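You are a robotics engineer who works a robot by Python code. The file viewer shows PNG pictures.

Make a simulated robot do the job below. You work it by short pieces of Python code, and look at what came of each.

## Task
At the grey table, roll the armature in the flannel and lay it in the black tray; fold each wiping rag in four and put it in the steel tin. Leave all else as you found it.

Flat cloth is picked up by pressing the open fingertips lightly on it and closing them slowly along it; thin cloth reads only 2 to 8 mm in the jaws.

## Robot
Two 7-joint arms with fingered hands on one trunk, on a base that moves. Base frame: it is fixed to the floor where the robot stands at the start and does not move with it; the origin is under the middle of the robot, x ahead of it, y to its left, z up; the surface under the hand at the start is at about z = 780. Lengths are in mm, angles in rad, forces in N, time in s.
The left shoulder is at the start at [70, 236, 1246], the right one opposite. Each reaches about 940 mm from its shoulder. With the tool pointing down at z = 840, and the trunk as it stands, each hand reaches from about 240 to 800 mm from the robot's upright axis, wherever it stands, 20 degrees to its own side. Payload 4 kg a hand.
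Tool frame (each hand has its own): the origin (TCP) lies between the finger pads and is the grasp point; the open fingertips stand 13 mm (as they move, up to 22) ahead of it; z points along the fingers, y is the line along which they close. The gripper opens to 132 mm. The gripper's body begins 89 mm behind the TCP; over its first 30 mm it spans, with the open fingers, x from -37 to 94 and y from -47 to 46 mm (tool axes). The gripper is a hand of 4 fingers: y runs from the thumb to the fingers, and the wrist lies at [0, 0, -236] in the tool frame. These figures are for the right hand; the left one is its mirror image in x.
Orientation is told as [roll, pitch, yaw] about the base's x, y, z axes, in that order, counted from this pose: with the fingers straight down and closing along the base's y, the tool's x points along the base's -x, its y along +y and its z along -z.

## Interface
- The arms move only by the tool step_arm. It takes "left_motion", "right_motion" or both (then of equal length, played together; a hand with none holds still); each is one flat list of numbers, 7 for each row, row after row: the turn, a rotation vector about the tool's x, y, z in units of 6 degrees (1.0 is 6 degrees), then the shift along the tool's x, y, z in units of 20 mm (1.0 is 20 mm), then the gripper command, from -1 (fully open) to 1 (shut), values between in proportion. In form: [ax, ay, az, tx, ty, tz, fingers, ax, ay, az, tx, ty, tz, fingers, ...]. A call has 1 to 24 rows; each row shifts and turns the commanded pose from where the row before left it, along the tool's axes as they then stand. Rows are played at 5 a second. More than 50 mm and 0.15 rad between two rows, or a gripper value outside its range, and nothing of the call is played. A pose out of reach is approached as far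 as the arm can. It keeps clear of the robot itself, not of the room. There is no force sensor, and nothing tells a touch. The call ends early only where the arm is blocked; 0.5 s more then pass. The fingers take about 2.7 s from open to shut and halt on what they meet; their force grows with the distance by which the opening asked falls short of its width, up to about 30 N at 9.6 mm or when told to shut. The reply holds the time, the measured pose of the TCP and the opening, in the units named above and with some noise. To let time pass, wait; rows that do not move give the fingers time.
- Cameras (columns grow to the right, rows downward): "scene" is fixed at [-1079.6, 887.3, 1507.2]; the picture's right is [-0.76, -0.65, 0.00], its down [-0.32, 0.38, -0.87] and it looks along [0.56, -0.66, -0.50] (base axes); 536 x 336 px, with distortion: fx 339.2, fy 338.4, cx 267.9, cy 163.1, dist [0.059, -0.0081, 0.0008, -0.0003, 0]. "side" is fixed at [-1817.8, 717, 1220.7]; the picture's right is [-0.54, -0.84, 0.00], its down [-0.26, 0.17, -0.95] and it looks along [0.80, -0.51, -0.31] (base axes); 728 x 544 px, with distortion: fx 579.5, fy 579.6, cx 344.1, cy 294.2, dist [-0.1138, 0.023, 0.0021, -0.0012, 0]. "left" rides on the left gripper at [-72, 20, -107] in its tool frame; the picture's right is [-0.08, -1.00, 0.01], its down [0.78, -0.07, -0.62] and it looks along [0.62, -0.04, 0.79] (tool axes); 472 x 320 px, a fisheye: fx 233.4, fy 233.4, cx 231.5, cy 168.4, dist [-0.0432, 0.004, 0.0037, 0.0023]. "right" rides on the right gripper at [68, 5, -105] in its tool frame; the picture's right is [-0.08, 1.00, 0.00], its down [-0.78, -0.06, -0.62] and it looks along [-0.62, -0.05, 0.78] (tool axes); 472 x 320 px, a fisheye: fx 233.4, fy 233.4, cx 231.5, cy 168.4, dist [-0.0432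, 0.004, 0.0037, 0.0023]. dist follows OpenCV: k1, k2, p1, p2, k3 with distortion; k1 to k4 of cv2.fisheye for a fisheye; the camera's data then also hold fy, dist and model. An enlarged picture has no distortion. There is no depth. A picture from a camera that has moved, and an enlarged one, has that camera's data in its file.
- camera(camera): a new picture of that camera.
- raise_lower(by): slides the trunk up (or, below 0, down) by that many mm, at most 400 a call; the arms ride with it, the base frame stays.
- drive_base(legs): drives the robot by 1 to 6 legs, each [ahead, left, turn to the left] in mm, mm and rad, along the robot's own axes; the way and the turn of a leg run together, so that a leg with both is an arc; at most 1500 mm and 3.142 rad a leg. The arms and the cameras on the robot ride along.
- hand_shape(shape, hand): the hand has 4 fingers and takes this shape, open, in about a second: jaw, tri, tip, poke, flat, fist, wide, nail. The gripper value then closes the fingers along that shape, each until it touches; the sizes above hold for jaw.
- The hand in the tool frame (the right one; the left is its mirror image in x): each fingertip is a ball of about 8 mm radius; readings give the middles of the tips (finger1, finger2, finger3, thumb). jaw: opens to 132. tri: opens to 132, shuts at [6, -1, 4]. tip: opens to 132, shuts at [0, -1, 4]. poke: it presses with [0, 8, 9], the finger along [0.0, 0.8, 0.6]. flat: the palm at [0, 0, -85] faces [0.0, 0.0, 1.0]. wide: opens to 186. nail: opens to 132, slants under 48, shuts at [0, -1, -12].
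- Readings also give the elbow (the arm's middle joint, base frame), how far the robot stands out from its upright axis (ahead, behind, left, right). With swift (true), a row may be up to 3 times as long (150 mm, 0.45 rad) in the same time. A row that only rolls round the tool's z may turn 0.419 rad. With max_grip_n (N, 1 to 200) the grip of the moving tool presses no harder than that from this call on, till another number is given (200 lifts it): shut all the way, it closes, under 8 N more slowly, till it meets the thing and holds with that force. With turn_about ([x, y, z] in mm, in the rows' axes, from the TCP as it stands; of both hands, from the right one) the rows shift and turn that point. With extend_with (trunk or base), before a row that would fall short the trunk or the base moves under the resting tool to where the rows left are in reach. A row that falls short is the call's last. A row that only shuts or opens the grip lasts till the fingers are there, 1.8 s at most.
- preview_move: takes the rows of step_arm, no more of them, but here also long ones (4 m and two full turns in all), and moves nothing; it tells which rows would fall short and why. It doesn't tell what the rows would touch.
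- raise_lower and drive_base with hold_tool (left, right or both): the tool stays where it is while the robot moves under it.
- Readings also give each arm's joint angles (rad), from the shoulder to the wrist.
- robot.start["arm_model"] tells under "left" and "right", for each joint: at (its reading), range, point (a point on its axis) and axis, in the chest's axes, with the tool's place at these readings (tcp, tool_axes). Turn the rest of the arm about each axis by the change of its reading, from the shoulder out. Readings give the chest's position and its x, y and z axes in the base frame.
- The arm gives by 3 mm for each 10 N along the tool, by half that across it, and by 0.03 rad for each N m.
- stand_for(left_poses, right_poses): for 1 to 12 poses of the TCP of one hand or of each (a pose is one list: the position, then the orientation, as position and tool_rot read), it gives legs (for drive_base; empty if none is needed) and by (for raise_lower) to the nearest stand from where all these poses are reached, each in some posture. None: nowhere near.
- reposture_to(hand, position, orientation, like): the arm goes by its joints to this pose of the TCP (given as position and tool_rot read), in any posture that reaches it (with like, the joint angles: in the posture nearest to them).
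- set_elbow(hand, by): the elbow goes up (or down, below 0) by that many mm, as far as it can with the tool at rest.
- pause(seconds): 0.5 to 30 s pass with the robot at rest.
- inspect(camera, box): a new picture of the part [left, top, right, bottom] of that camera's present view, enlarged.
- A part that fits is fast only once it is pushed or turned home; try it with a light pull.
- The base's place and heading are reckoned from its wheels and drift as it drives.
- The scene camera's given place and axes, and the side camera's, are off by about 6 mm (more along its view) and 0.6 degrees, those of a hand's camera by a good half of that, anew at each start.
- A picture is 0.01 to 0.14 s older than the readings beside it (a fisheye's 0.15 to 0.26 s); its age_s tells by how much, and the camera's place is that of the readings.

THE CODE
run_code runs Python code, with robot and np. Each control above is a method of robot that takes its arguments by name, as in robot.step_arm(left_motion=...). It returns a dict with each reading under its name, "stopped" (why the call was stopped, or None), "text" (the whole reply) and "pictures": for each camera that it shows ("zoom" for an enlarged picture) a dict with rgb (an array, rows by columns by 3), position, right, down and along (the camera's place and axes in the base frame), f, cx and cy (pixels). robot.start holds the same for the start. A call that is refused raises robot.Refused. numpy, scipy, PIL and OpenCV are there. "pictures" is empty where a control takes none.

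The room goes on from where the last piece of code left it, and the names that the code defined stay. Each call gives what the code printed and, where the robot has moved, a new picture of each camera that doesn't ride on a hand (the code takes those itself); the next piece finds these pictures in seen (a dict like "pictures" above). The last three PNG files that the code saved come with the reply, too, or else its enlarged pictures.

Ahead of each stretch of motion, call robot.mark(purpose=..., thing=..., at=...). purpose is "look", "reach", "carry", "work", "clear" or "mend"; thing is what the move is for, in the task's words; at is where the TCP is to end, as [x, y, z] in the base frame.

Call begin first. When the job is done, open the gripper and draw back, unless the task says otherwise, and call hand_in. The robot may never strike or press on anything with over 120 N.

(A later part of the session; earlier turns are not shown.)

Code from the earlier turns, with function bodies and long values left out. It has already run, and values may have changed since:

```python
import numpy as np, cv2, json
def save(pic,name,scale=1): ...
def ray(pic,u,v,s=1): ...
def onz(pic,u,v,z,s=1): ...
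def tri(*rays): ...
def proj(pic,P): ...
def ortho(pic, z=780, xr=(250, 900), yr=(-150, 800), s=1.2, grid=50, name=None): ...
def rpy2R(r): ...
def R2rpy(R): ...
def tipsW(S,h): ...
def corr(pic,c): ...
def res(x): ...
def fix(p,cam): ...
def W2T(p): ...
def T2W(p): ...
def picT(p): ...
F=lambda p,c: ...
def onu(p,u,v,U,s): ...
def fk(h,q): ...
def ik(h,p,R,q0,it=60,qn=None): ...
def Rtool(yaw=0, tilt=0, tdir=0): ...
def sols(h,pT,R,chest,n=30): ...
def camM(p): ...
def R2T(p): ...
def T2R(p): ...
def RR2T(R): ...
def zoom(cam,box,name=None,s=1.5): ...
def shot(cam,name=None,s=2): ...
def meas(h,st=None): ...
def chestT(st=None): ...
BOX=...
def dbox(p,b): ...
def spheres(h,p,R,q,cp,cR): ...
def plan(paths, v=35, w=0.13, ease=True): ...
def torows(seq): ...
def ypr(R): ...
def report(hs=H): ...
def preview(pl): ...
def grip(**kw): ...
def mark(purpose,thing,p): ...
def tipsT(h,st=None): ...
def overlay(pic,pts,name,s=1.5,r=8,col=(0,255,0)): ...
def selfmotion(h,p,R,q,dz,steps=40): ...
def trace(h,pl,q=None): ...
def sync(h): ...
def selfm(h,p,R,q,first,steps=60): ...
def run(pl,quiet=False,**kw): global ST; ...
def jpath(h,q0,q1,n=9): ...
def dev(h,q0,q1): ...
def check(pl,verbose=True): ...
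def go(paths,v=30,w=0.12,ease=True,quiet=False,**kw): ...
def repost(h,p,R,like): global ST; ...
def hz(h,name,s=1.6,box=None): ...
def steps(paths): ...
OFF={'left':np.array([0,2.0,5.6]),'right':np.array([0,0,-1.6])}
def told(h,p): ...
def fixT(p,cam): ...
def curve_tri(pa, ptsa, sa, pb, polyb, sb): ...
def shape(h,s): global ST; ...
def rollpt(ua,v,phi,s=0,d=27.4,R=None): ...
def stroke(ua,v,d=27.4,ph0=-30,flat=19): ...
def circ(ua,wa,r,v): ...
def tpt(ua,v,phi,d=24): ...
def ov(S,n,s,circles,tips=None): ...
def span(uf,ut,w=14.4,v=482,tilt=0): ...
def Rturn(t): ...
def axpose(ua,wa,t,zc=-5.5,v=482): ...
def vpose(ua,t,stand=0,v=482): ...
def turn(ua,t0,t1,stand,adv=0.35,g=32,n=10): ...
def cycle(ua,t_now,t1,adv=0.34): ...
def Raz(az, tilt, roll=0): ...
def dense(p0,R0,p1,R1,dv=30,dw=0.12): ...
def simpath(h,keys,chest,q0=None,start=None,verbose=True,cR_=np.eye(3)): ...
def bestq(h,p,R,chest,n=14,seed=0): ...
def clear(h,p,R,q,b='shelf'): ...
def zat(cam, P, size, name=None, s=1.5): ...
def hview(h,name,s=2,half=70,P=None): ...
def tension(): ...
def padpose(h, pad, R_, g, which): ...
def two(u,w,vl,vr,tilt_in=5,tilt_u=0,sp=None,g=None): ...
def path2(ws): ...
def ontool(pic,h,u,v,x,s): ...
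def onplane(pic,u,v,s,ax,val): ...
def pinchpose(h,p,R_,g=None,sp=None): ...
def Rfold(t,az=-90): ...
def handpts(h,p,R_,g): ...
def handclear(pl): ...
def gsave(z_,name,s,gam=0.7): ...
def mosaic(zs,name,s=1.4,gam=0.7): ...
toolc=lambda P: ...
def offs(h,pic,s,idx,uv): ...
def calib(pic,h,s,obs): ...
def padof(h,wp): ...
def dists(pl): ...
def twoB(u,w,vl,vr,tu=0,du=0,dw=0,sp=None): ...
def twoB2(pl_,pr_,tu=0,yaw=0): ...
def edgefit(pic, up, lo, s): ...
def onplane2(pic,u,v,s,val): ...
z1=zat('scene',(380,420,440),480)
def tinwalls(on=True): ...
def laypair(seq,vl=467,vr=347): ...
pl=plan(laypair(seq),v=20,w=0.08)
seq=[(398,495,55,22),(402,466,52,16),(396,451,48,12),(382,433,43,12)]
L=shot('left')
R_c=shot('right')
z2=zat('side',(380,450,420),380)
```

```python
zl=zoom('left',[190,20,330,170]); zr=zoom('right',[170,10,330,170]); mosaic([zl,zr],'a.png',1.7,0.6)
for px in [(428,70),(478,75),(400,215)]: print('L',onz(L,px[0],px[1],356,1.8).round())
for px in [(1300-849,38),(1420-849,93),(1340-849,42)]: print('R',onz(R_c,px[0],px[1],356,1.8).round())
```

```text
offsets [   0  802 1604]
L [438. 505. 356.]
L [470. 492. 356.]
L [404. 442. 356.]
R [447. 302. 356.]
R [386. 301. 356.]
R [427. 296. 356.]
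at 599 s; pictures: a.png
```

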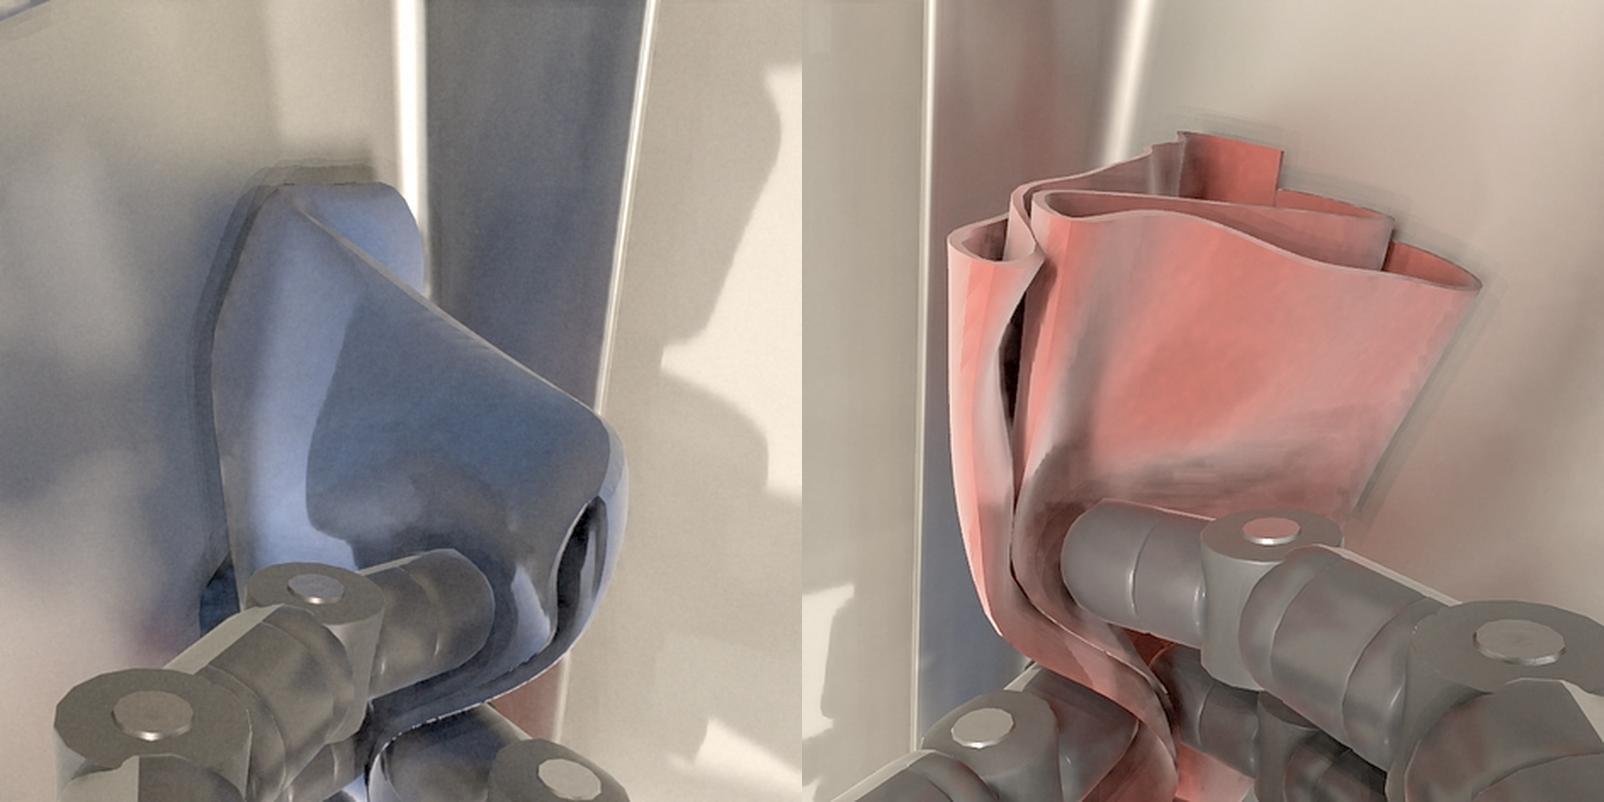

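```python
zr2=zoom('right',[225,15,325,75]); gsave(zr2,'a.png',2.2,0.75)
print(zr['position'].round() if hasattr(zr['position'],'round') else zr['position'])
for nm,px in dict(topfar=(965,245),topnear=(1045,205),m1=(1020,190),b1=(1160,148),b2=(1185,135),b3=(1282,150),b4=(1280,190),n2=(1392,218),n1=(1480,285),n1e=(1395,245)).items():
    print(nm,onz(zr,px[0]-802,px[1],356,1.7).round(),onplane(zr,px[0]-802,px[1],1.7,1,298))
```

```text
[334. 254. 510.]
topfar [503. 341. 356.] [419.8 298.  431.9]
topnear [479. 324. 356.] [425.6 298.  412.9]
m1 [487. 324. 356.] [430.5 298.  412.8]
b1 [452. 305. 356.] [436.5 298.  376.6]
b2 [447. 301. 356.] [439.7 298.  366.4]
b3 [427. 297. 356.] [429.6 298.  351.8]
b4 [425. 302. 356.] [417.5 298.  369.1]
n2 [404. 298. 356.] [402.9 298.  357.7]
n1 [386. 301. 356.] [382.  298.  366.5]
n1e [401. 302. 356.] [396.3 298.  367.7]
at 599 s; pictures: a.png
```

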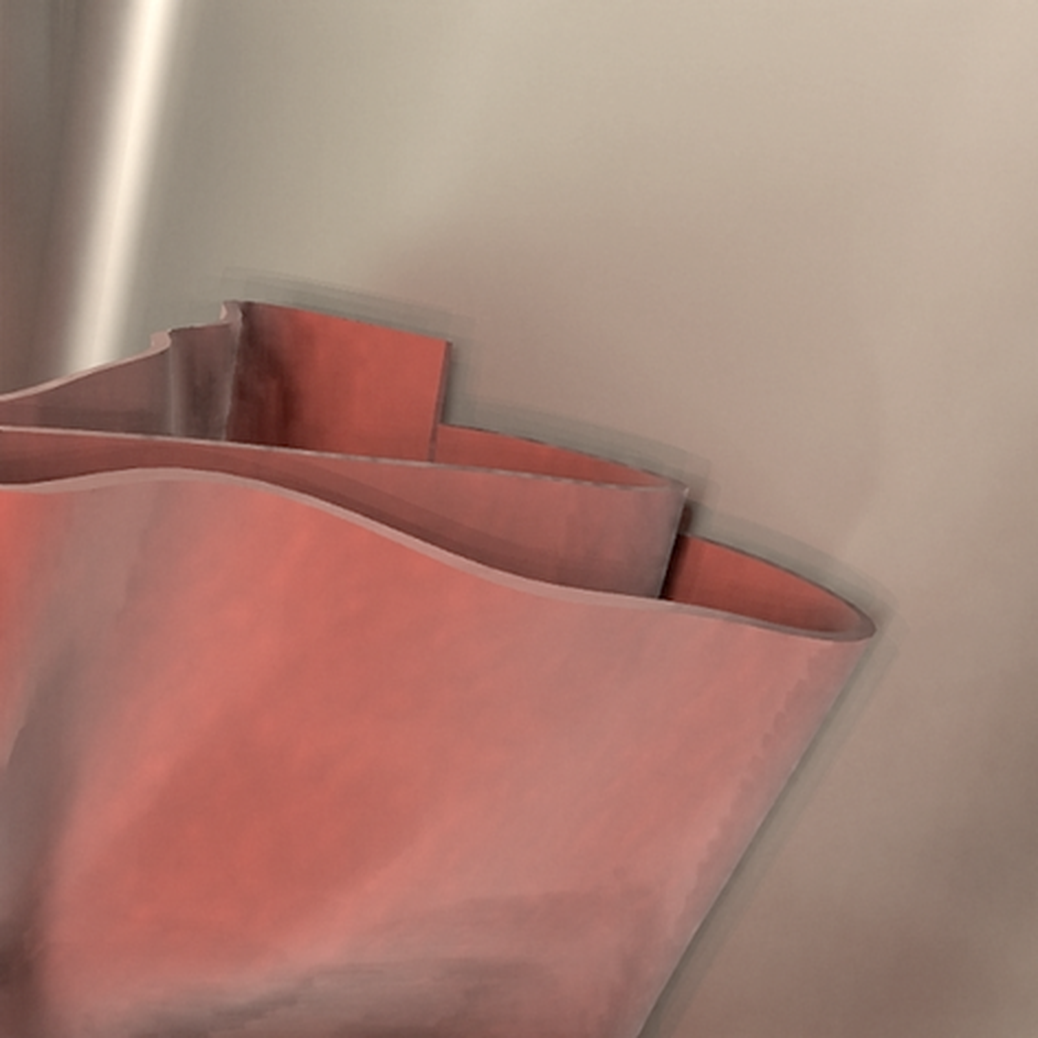

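```python
mark('mend','red rag: lift its tucked hem clear and lay it again',(412,347,480))
PR=lambda u,w,t,sp=None,v=347: pinchpose('right',(u,v,w),Raz(20,t,0),None,sp)
PL=lambda u,w,t,sp=None,v=467: pinchpose('left',(u,v,w),Raz(-20,t,0),None,sp)
go({'right':[PR(390,464,50,18),PR(412,481,56,14)]},v=18,w=0.08)
zr=zoom('right',[170,10,330,170]); zl=zoom('left',[190,20,330,170]); mosaic([zl,zr],'a.png',1.7,0.6)
```

```text
right rows 5 ikerr 0.001 {} q [ 1.43  0.45 -1.06  1.17 -0.9  -0.48 -1.61] min margin 0.33 (J5)
right at [409.6 344.9 480.8] err [-0.1 -1.6 -0.1] rot err 0.002 grip 0.0 q [1.429, 0.469, -1.054, 1.197, -0.908, -0.483, -1.597]
t 600.8
offsets [   0  802 1604]
at 601 s; pictures: scene, side, a.png
```

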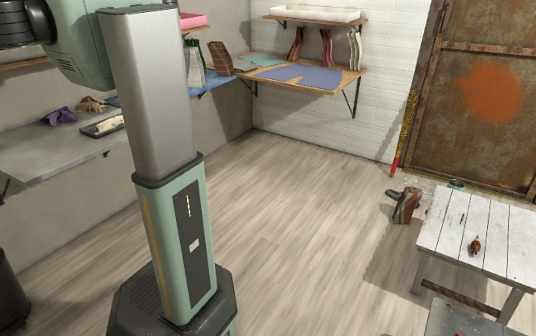

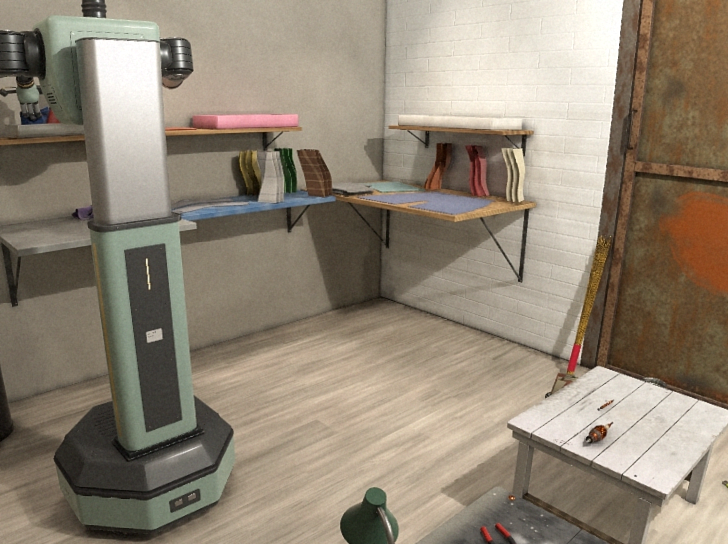

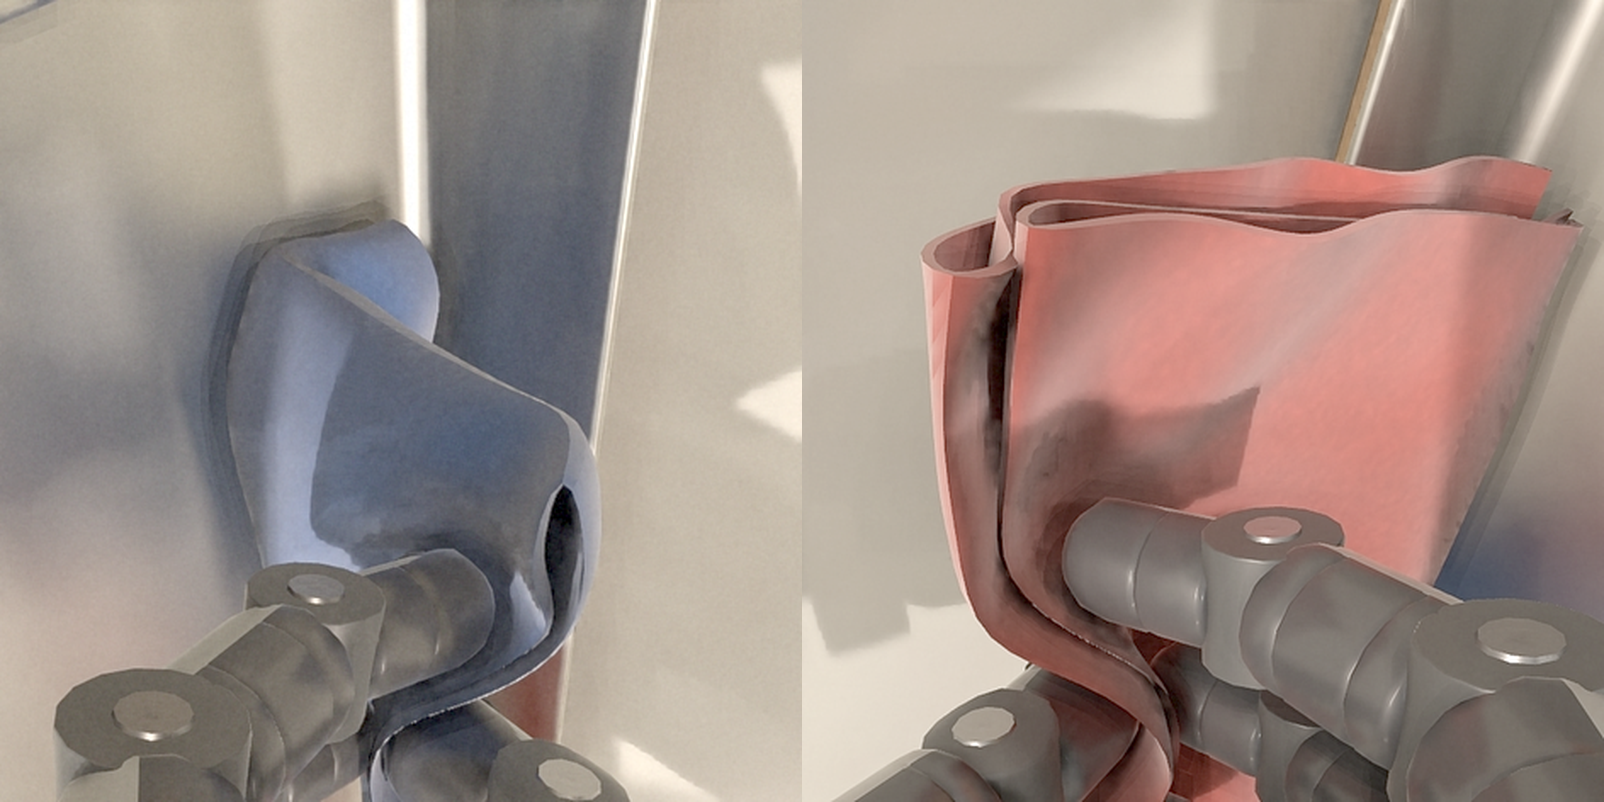

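```python
R_c=shot('right'); gsave(R_c,'a.png',3,0.7)
zr2=zoom('right',[270,20,360,150]); gsave(zr2,'b.png',1.6,0.7)
for nm,px in dict(far=(1550,170),near=(1582,225),mid=(1440,585)).items():
    print(nm,onz(zr,px[0]-802,px[1],356,1.7).round(),onz(zr,px[0]-802,px[1],366,1.7).round())
```

```text
far [458. 306. 356.] [452. 302. 366.]
near [447. 311. 356.] [441. 307. 366.]
mid [436. 390. 356.] [431. 382. 366.]
at 601 s; pictures: a.png, b.png
```

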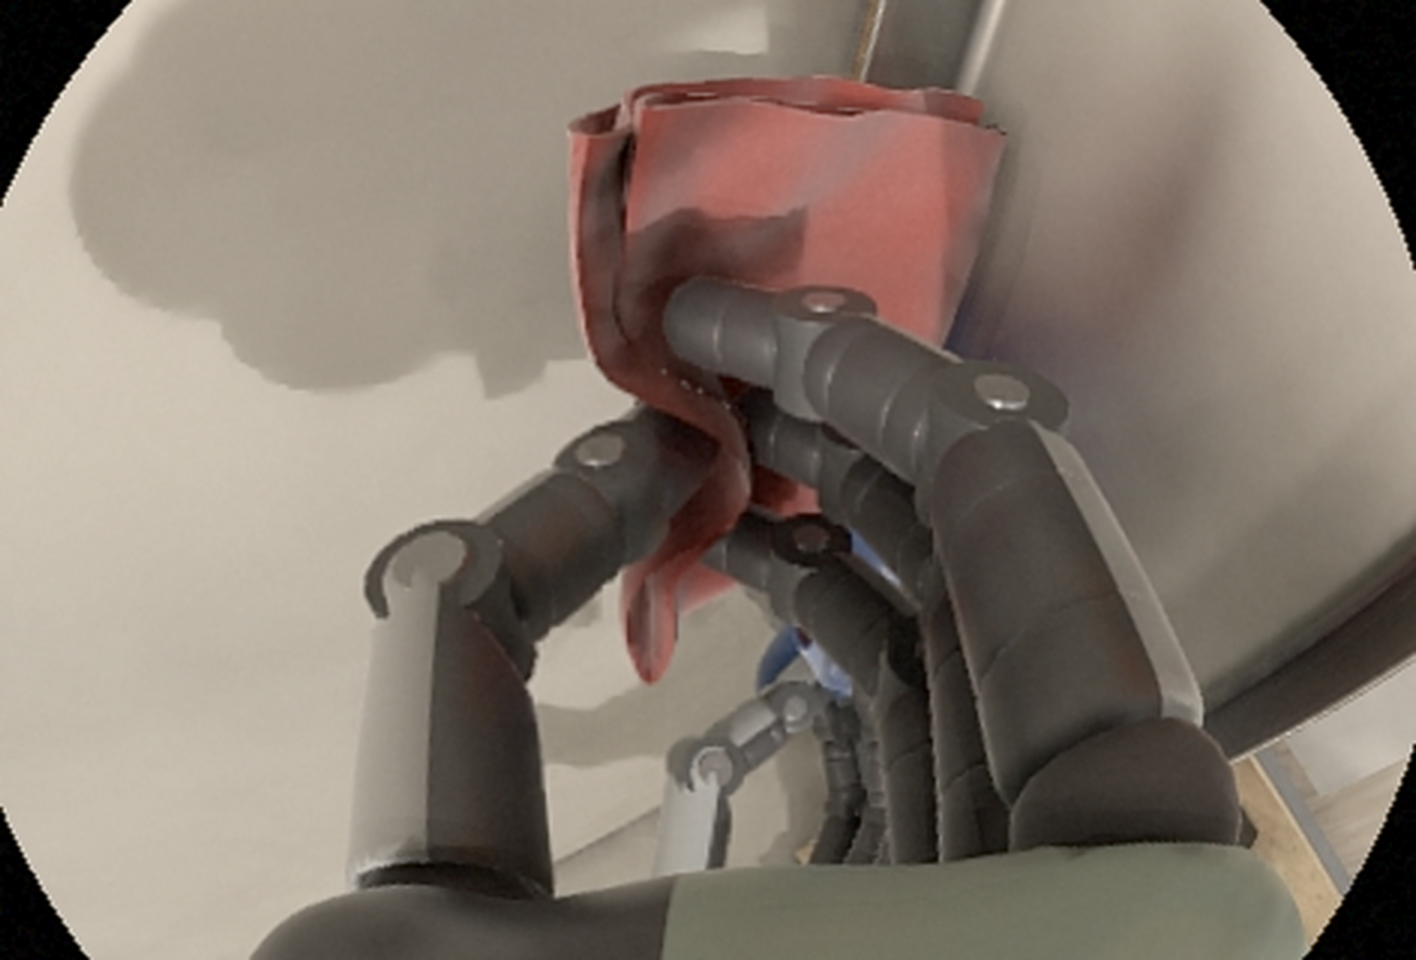

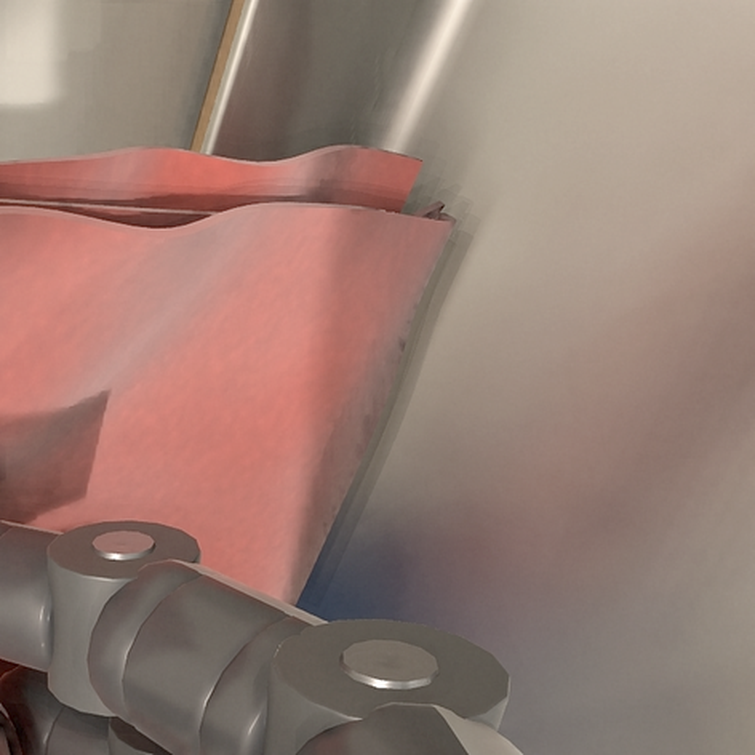

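```python
mark('carry','folded red and blue rags into the steel tin',(356,407,394))
P={'right':[PR(398,473,55,12),PR(378,459,50,12),PR(364,440,43,12),PR(358,418,37,12)],
   'left':[PL(382,435,43),PL(378,432,42),PL(370,423,39),PL(361,410,35)]}
pl=plan(P,v=14,w=0.08); handclear(pl)
go(P,v=14,w=0.08)
zr=zoom('right',[170,10,330,170]); zl=zoom('left',[190,20,330,170]); mosaic([zl,zr],'a.png',1.7,0.6)
L=shot('left'); R_c=shot('right'); mosaic([L,R_c],'b.png',1.8)
```

```text
hand-hand (64, 8, (10, 5)) {('right', 'tinF'): (np.float64(20.6), 9, 9), ('left', 'tinF'): (np.float64(17.3), 9, 12)}
left rows 9 ikerr 0.001 {} q [ 1.6   0.12 -1.26  0.81 -1.21 -0.37 -1.37] min margin 0.26 (J5)
right rows 9 ikerr 0.001 {} q [ 1.49  0.36 -1.08  1.04 -1.26 -0.46 -1.46] min margin 0.20 (J5)
right at [356.3 344.1 418.8] err [-0.2 -2.7 -0.1] rot err 0.003 grip 0.0 q [1.487, 0.379, -1.079, 1.072, -1.272, -0.456, -1.445]
left at [357.4 467.7 418.3] err [-3.4 -3.1  0.3] rot err 0.005 grip 0.0 q [1.6, 0.126, -1.26, 0.857, -1.225, -0.386, -1.339]
t 603.4
offsets [   0  802 1604]
offsets [   0  849 1698]
at 604 s; pictures: scene, side, a.png, b.png
```

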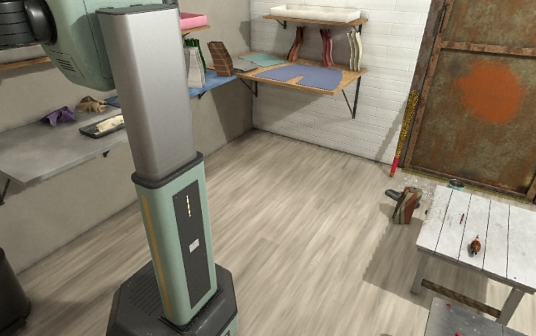

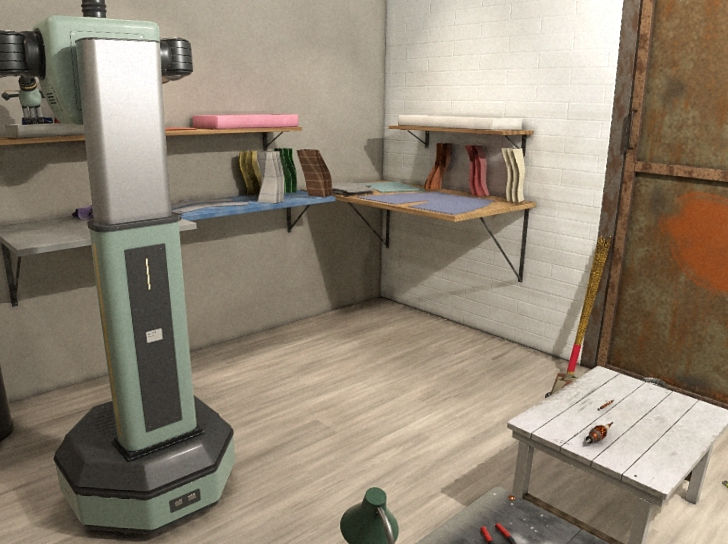

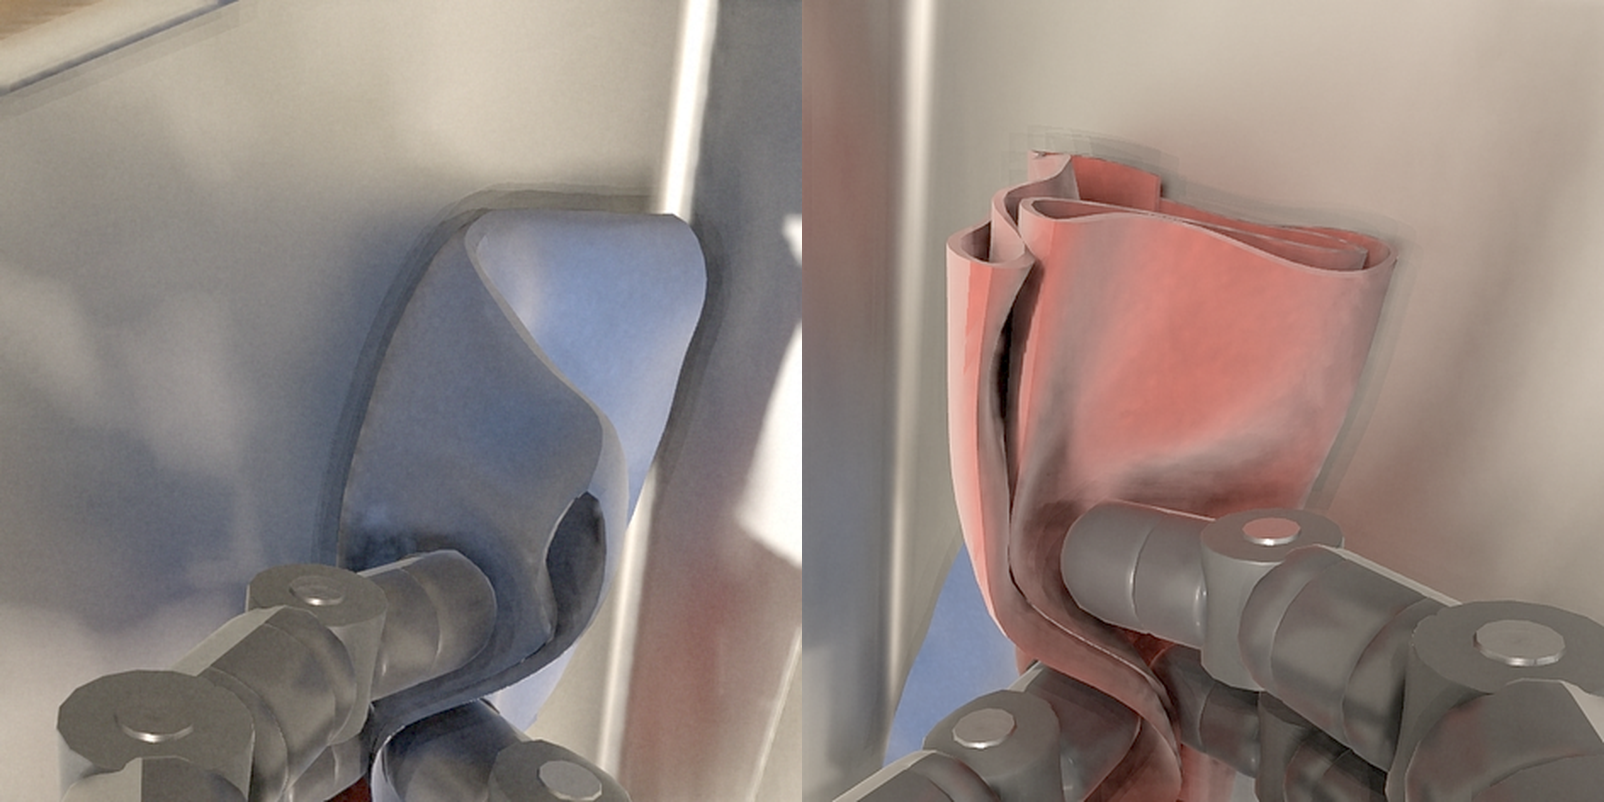

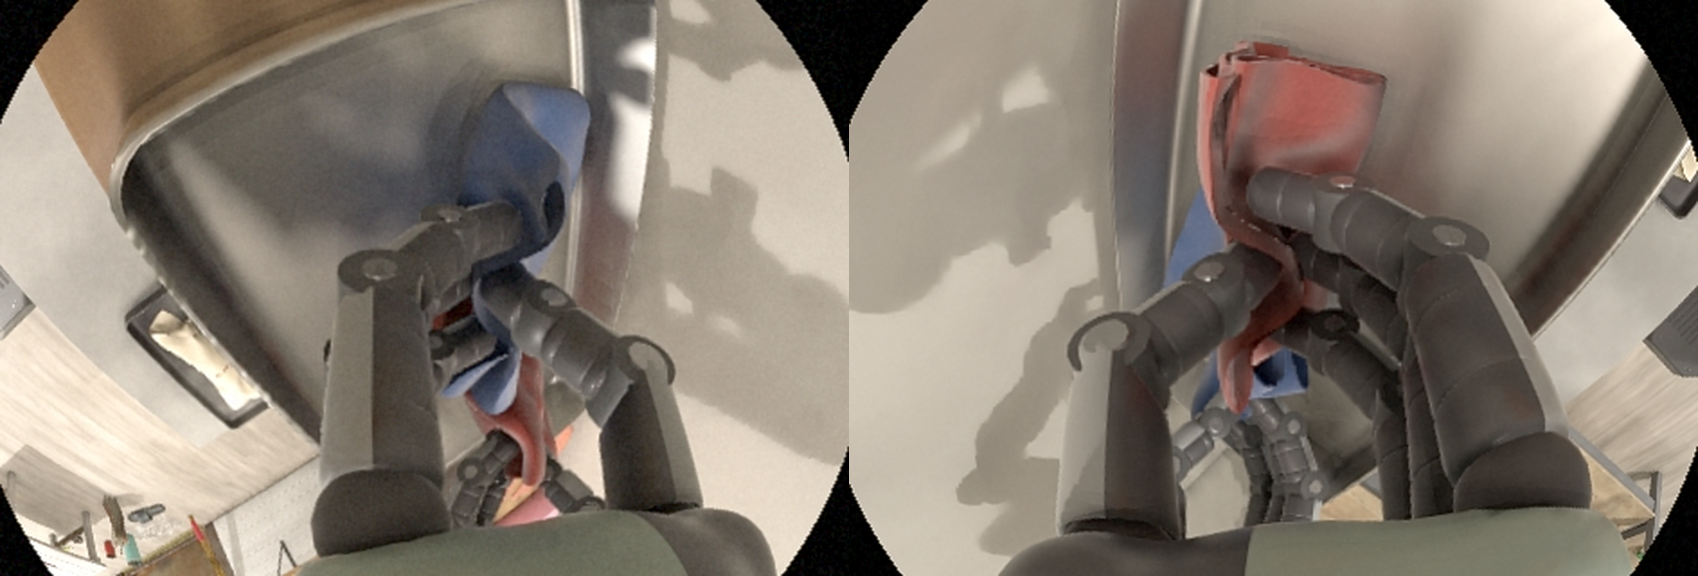

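```python
zr2=zoom('right',[200,15,300,65]); gsave(zr2,'a.png',2.6,0.8)
for nm,px in dict(a=(1030,150),b=(1072,155),c=(1160,175),d=(1160,208),e=(1397,255),top=(965,245)).items():
    print(nm,onz(zr,px[0]-802,px[1],356,1.7).round(),onplane(zr,px[0]-802,px[1],1.7,1,298))
print(zr['position'])
```

```text
a [434. 304. 356.] [418.8 298.  375.6]
b [425. 302. 356.] [415.2 298.  369.7]
c [407. 299. 356.] [404.4 298.  360.5]
d [406. 304. 356.] [395.3 298.  373.4]
e [364. 295. 356.] [367.3 298.  346.4]
top [448. 325. 356.] [397.2 298.  413. ]
[318.31 256.59 501.8 ]
at 604 s; pictures: a.png
```

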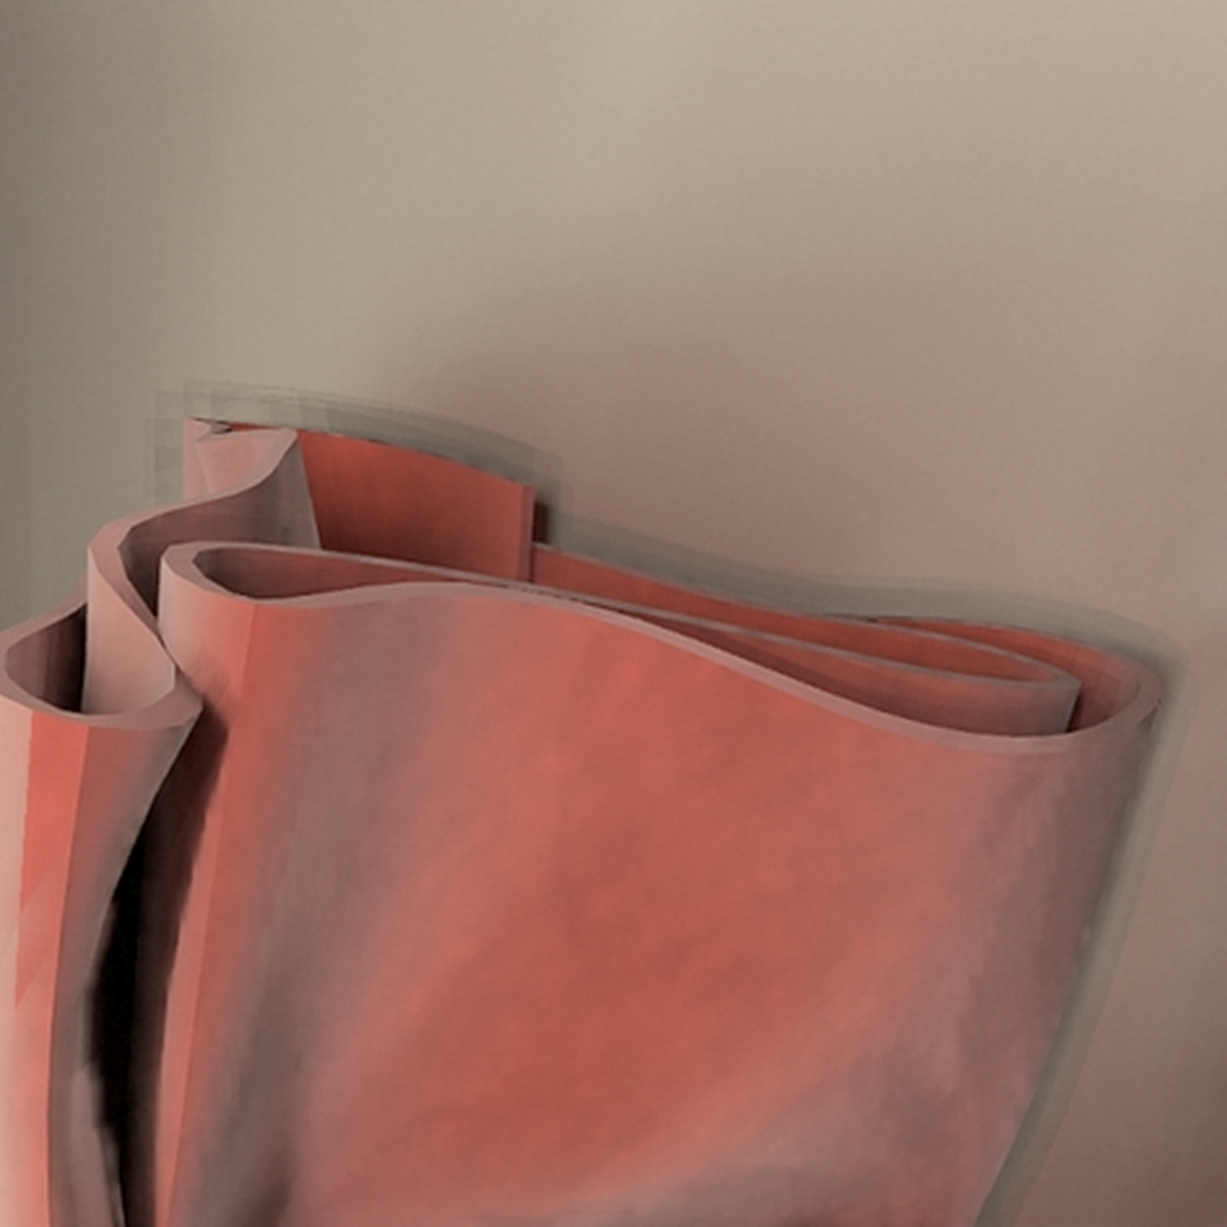

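```python
P={'right':[PR(340,419,38,10),PR(324,418,39,10)],'left':[PL(351,409,35),PL(341,409,35)]}
pl=plan(P,v=10,w=0.08); handclear(pl); print(check(pl))
```

```text
hand-hand (64, 0, (10, 5)) {('right', 'tinF'): (np.float64(2.7), 5, 6), ('left', 'tinF'): (np.float64(6.2), 5, 14)}
left rows 5 ikerr 0.000 {} q [ 1.58  0.17 -1.25  0.96 -1.25 -0.41 -1.28] min margin 0.22 (J5)
right rows 5 ikerr 0.001 {} q [ 1.43  0.46 -1.05  1.29 -1.3  -0.51 -1.33] min margin 0.17 (J5)
True
at 604 s; pictures: none, as the robot has not moved
```

```python
P={'right':[PR(340,420,38,10),PR(324,420,39,10)],'left':[PL(351,409,35),PL(341,410,35)]}
go(P,v=10,w=0.08)
zr=zoom('right',[150,10,310,170]); zl=zoom('left',[210,20,350,170]); mosaic([zl,zr],'a.png',1.7,0.6)
L=shot('left'); R_c=shot('right'); mosaic([L,R_c],'b.png',1.8)
```

```text
left rows 5 ikerr 0.000 {} q [ 1.58  0.17 -1.24  0.96 -1.25 -0.41 -1.28] min margin 0.21 (J5)
right rows 5 ikerr 0.001 {} q [ 1.43  0.46 -1.05  1.29 -1.3  -0.51 -1.33] min margin 0.16 (J5)
right at [321.5 344.3 420.8] err [-0.9 -2.4 -0. ] rot err 0.004 grip 0.0 q [1.429, 0.471, -1.045, 1.318, -1.312, -0.503, -1.311]
left at [337.2 467.6 418.3] err [-3.6 -3.2  0.3] rot err 0.005 grip 0.0 q [1.58, 0.178, -1.241, 0.998, -1.267, -0.424, -1.253]
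t 604.9
offsets [   0  802 1604]
offsets [   0  849 1698]
at 605 s; pictures: scene, side, a.png, b.png
```

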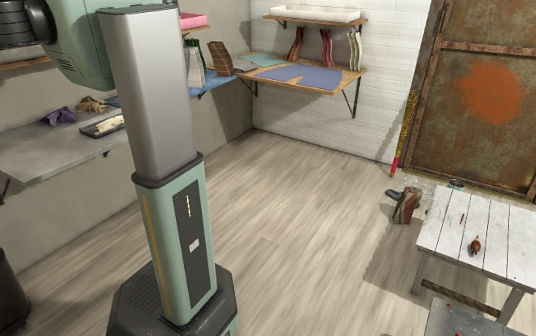

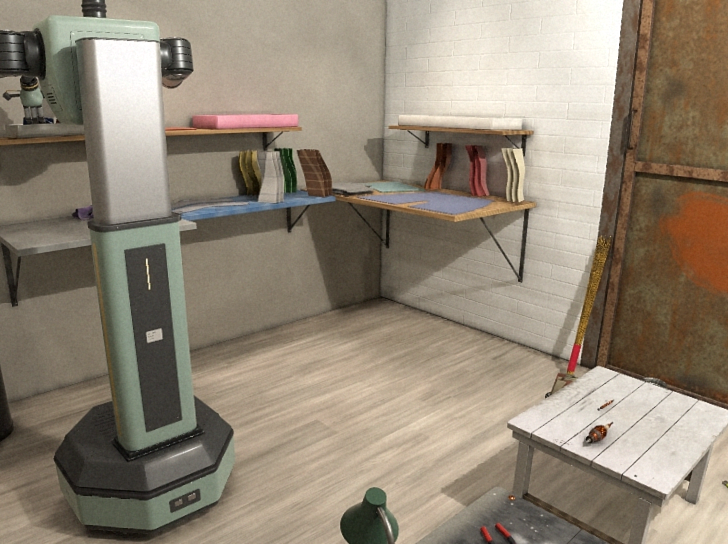

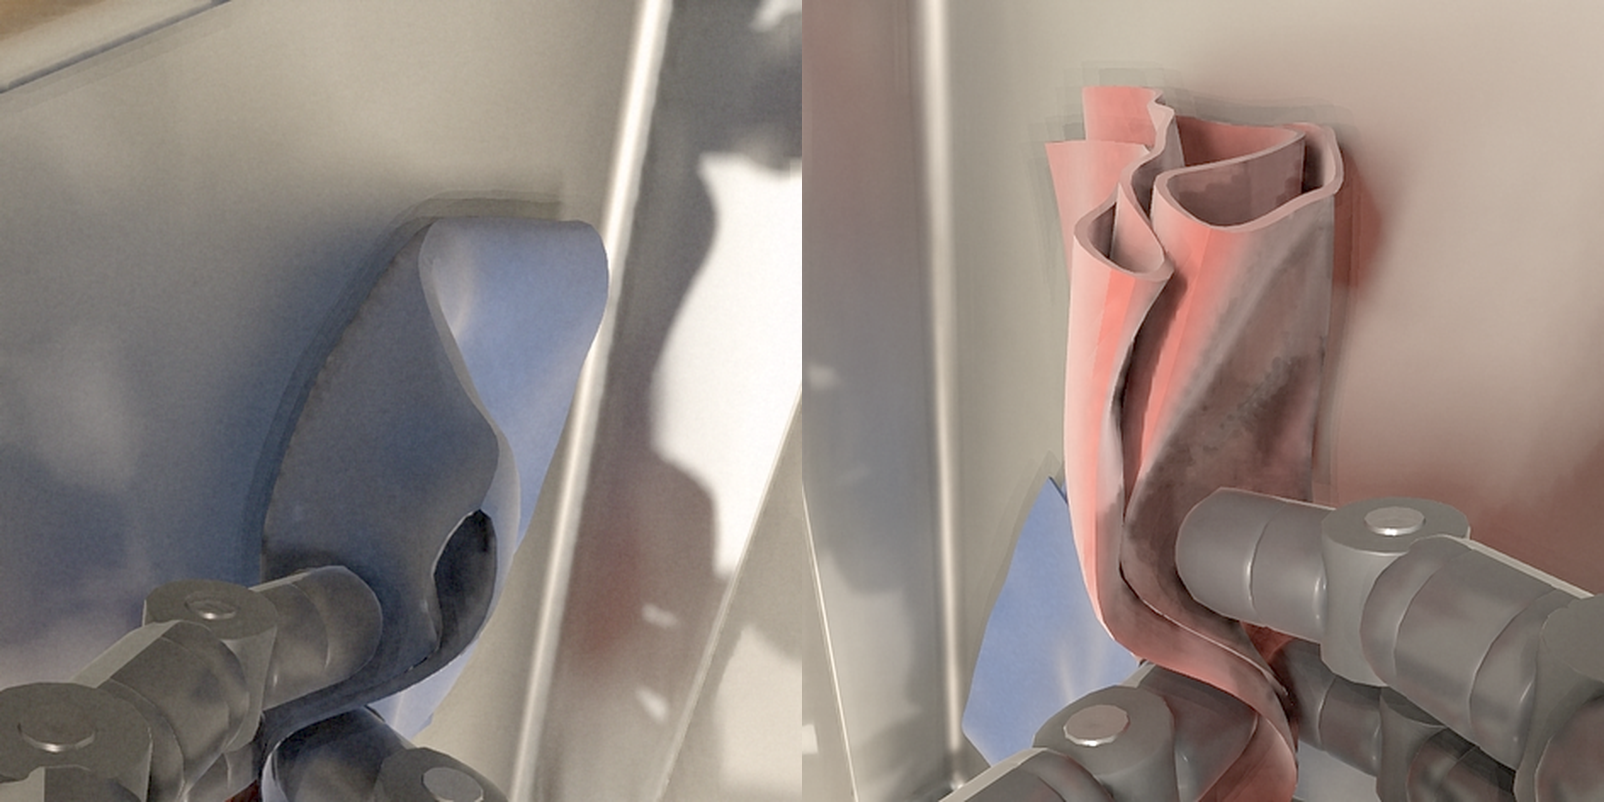

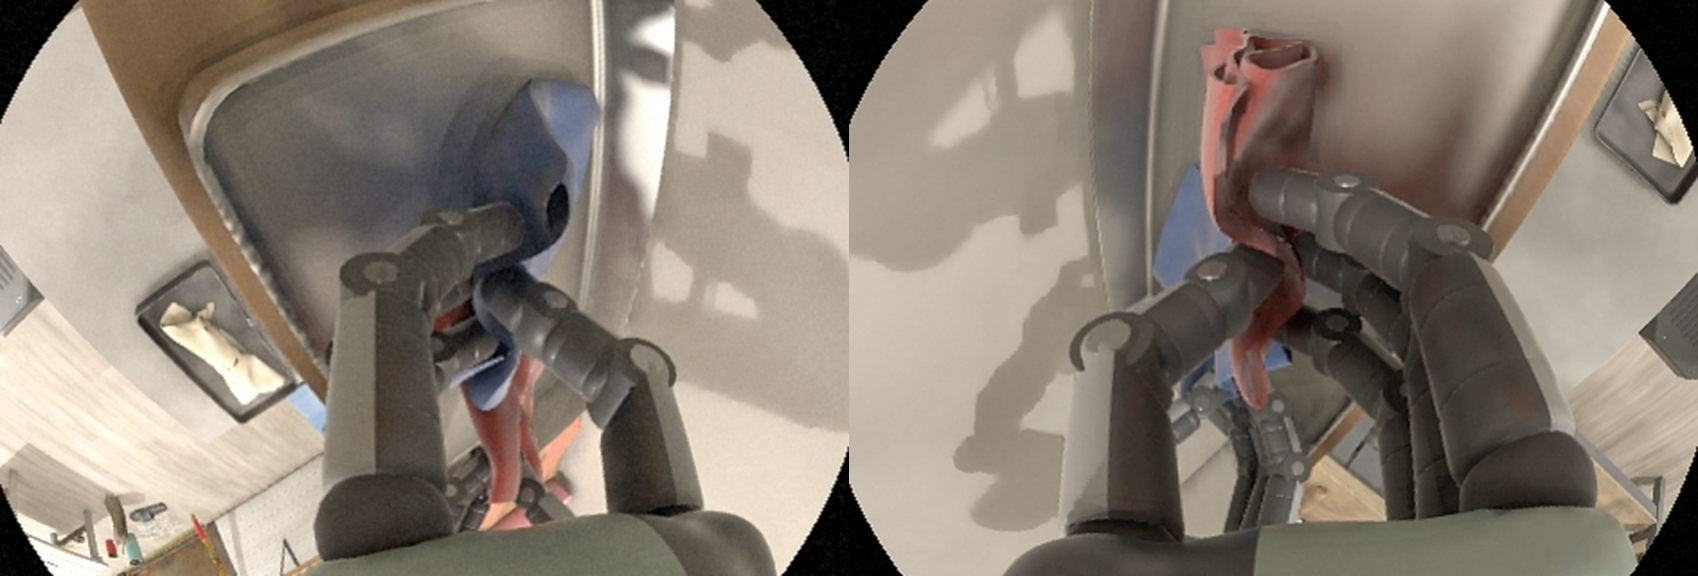

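```python
for nm,px in dict(l3=(1085,88),l4=(1047,145),bend3=(1160,95),bend1=(1335,135),bend1m=(1312,490),top1=(1165,190),top4=(1085,245),bluec=(965,730),bluec2=(1050,480)).items():
    print(nm,onz(zr,px[0]-802,px[1],357,1.7).round(),onplane(zr,px[0]-802,px[1],1.7,2,415))
for nm,px in dict(hem=(600,235),bend=(430,222),bendm=(265,560),top=(500,440),hemm=(430,720)).items():
    print(nm,onz(zl,px[0],px[1],357,1.7).round(),onplane(zl,px[0],px[1],1.7,2,410))
```

```text
l3 [419. 305. 357.] [363.9 285.2 415. ]
l4 [427. 316. 357.] [369.1 292.1 415. ]
bend3 [401. 301. 357.] [353.6 282.8 415. ]
bend1 [366. 295. 357.] [332.6 279.5 415. ]
bend1m [352. 349. 357.] [324.1 311.8 415. ]
top1 [398. 313. 357.] [351.4 290.5 415. ]
top4 [416. 329. 357.] [362.2 300.  415. ]
bluec [456. 505. 357.] [386.  405.1 415. ]
bluec2 [421. 385. 357.] [365.6 333.2 415. ]
hem [466. 483. 357.] [388.1 518.4 410. ]
bend [419. 502. 357.] [361.  529.3 410. ]
bendm [376. 458. 357.] [336.6 504.1 410. ]
top [442. 451. 357.] [374.1 500.2 410. ]
hemm [423. 379. 357.] [363.5 459.1 410. ]
at 605 s; pictures: none, as the robot has not moved
```

```python
mark('clear','let go of the red and blue rags in the tin',(290,407,470))
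def relrows(h,pad,R_,gs,offs_):
    out=[]
    for g,o in zip(gs,offs_):
        # finger ball stays (then follows the offsets), the thumb moves
        ball=np.array(pad,float)+np.array(o,float)
        p0=padpose(h,ball,R_,-18,1); out.append((p0-R_[:,1]*max(g,0)/2,R_,g))
    return out
gs=[4,14,24,34,40]; of=[(0,0,0),(0,0,0),(-1,0,1),(-3,0,4),(-7,0,12)]
pl=steps({'left':relrows('left',(341,467,410),Raz(-20,35,0),gs,of),'right':relrows('right',(324,347,420),Raz(20,39,0),gs,of)})
handclear(pl); print(check(pl))
```

```text
hand-hand (66, 0, (10, 5)) {('left', 'tinF'): (np.float64(7.2), 0, 14), ('right', 'tinF'): (np.float64(4.6), 0, 6)}
left rows 5 ikerr 0.001 {} q [ 1.63  0.12 -1.24  0.86 -1.26 -0.38 -1.32] min margin 0.20 (J5)
right rows 5 ikerr 0.000 {} q [ 1.48  0.42 -1.05  1.22 -1.33 -0.49 -1.33] min margin 0.14 (J5)
True
at 605 s; pictures: none, as the robot has not moved
```

```python
run(pl)
P={'left':[((322,474,470),Raz(-20,42,0),50),((290,485,505),Raz(-20,52,0),60)],'right':[((305,342,470),Raz(20,45,0),50),((280,330,500),Raz(20,54,0),60)]}
pl2=plan(P,v=22,w=0.1); handclear(pl2)
go(P,v=22,w=0.1)
L=shot('left'); R_c=shot('right'); mosaic([L,R_c],'b.png',1.8)
zl=zat('left',(380,440,360),260); zr=zat('right',(370,370,360),260); mosaic([zl,zr],'a.png',1.7,0.65)
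```

```text
left at [345.5 462.5 442. ] err [-3.8 -2.7  0.6] rot err 0.005 grip 25.8 q [1.63, 0.129, -1.239, 0.899, -1.283, -0.393, -1.286]
right at [329.2 350.1 445.8] err [-0.8 -2.   0.4] rot err 0.004 grip 24.3 q [1.485, 0.433, -1.044, 1.25, -1.344, -0.485, -1.316]
t 606.6
hand-hand (66, 0, (10, 5)) {('left', 'tinF'): (np.float64(16.8), 0, 11), ('right', 'tinF'): (np.float64(20.4), 0, 6)}
left rows 6 ikerr 0.001 {} q [ 1.54  0.44 -1.15  1.57 -1.23 -0.61 -1.04] min margin 0.19 (J5)
right rows 6 ikerr 0.001 {} q [ 1.37  0.67 -0.94  1.73 -1.24 -0.59 -1.2 ] min margin 0.14 (J5)
left at [286.5 482.2 505.2] err [-3.5 -2.8  0.2] rot err 0.002 grip 59.4 q [1.548, 0.438, -1.147, 1.595, -1.251, -0.616, -1.014]
right at [279.9 327.9 499.8] err [-0.1 -2.1 -0.2] rot err 0.003 grip 59.1 q [1.464, 0.726, -1.079, 1.759, -1.171, -0.524, -1.145]
t 608.7
offsets [   0  849 1698]
offsets [   0  802 1604]
at 609 s; pictures: scene, side, b.png, a.png
```

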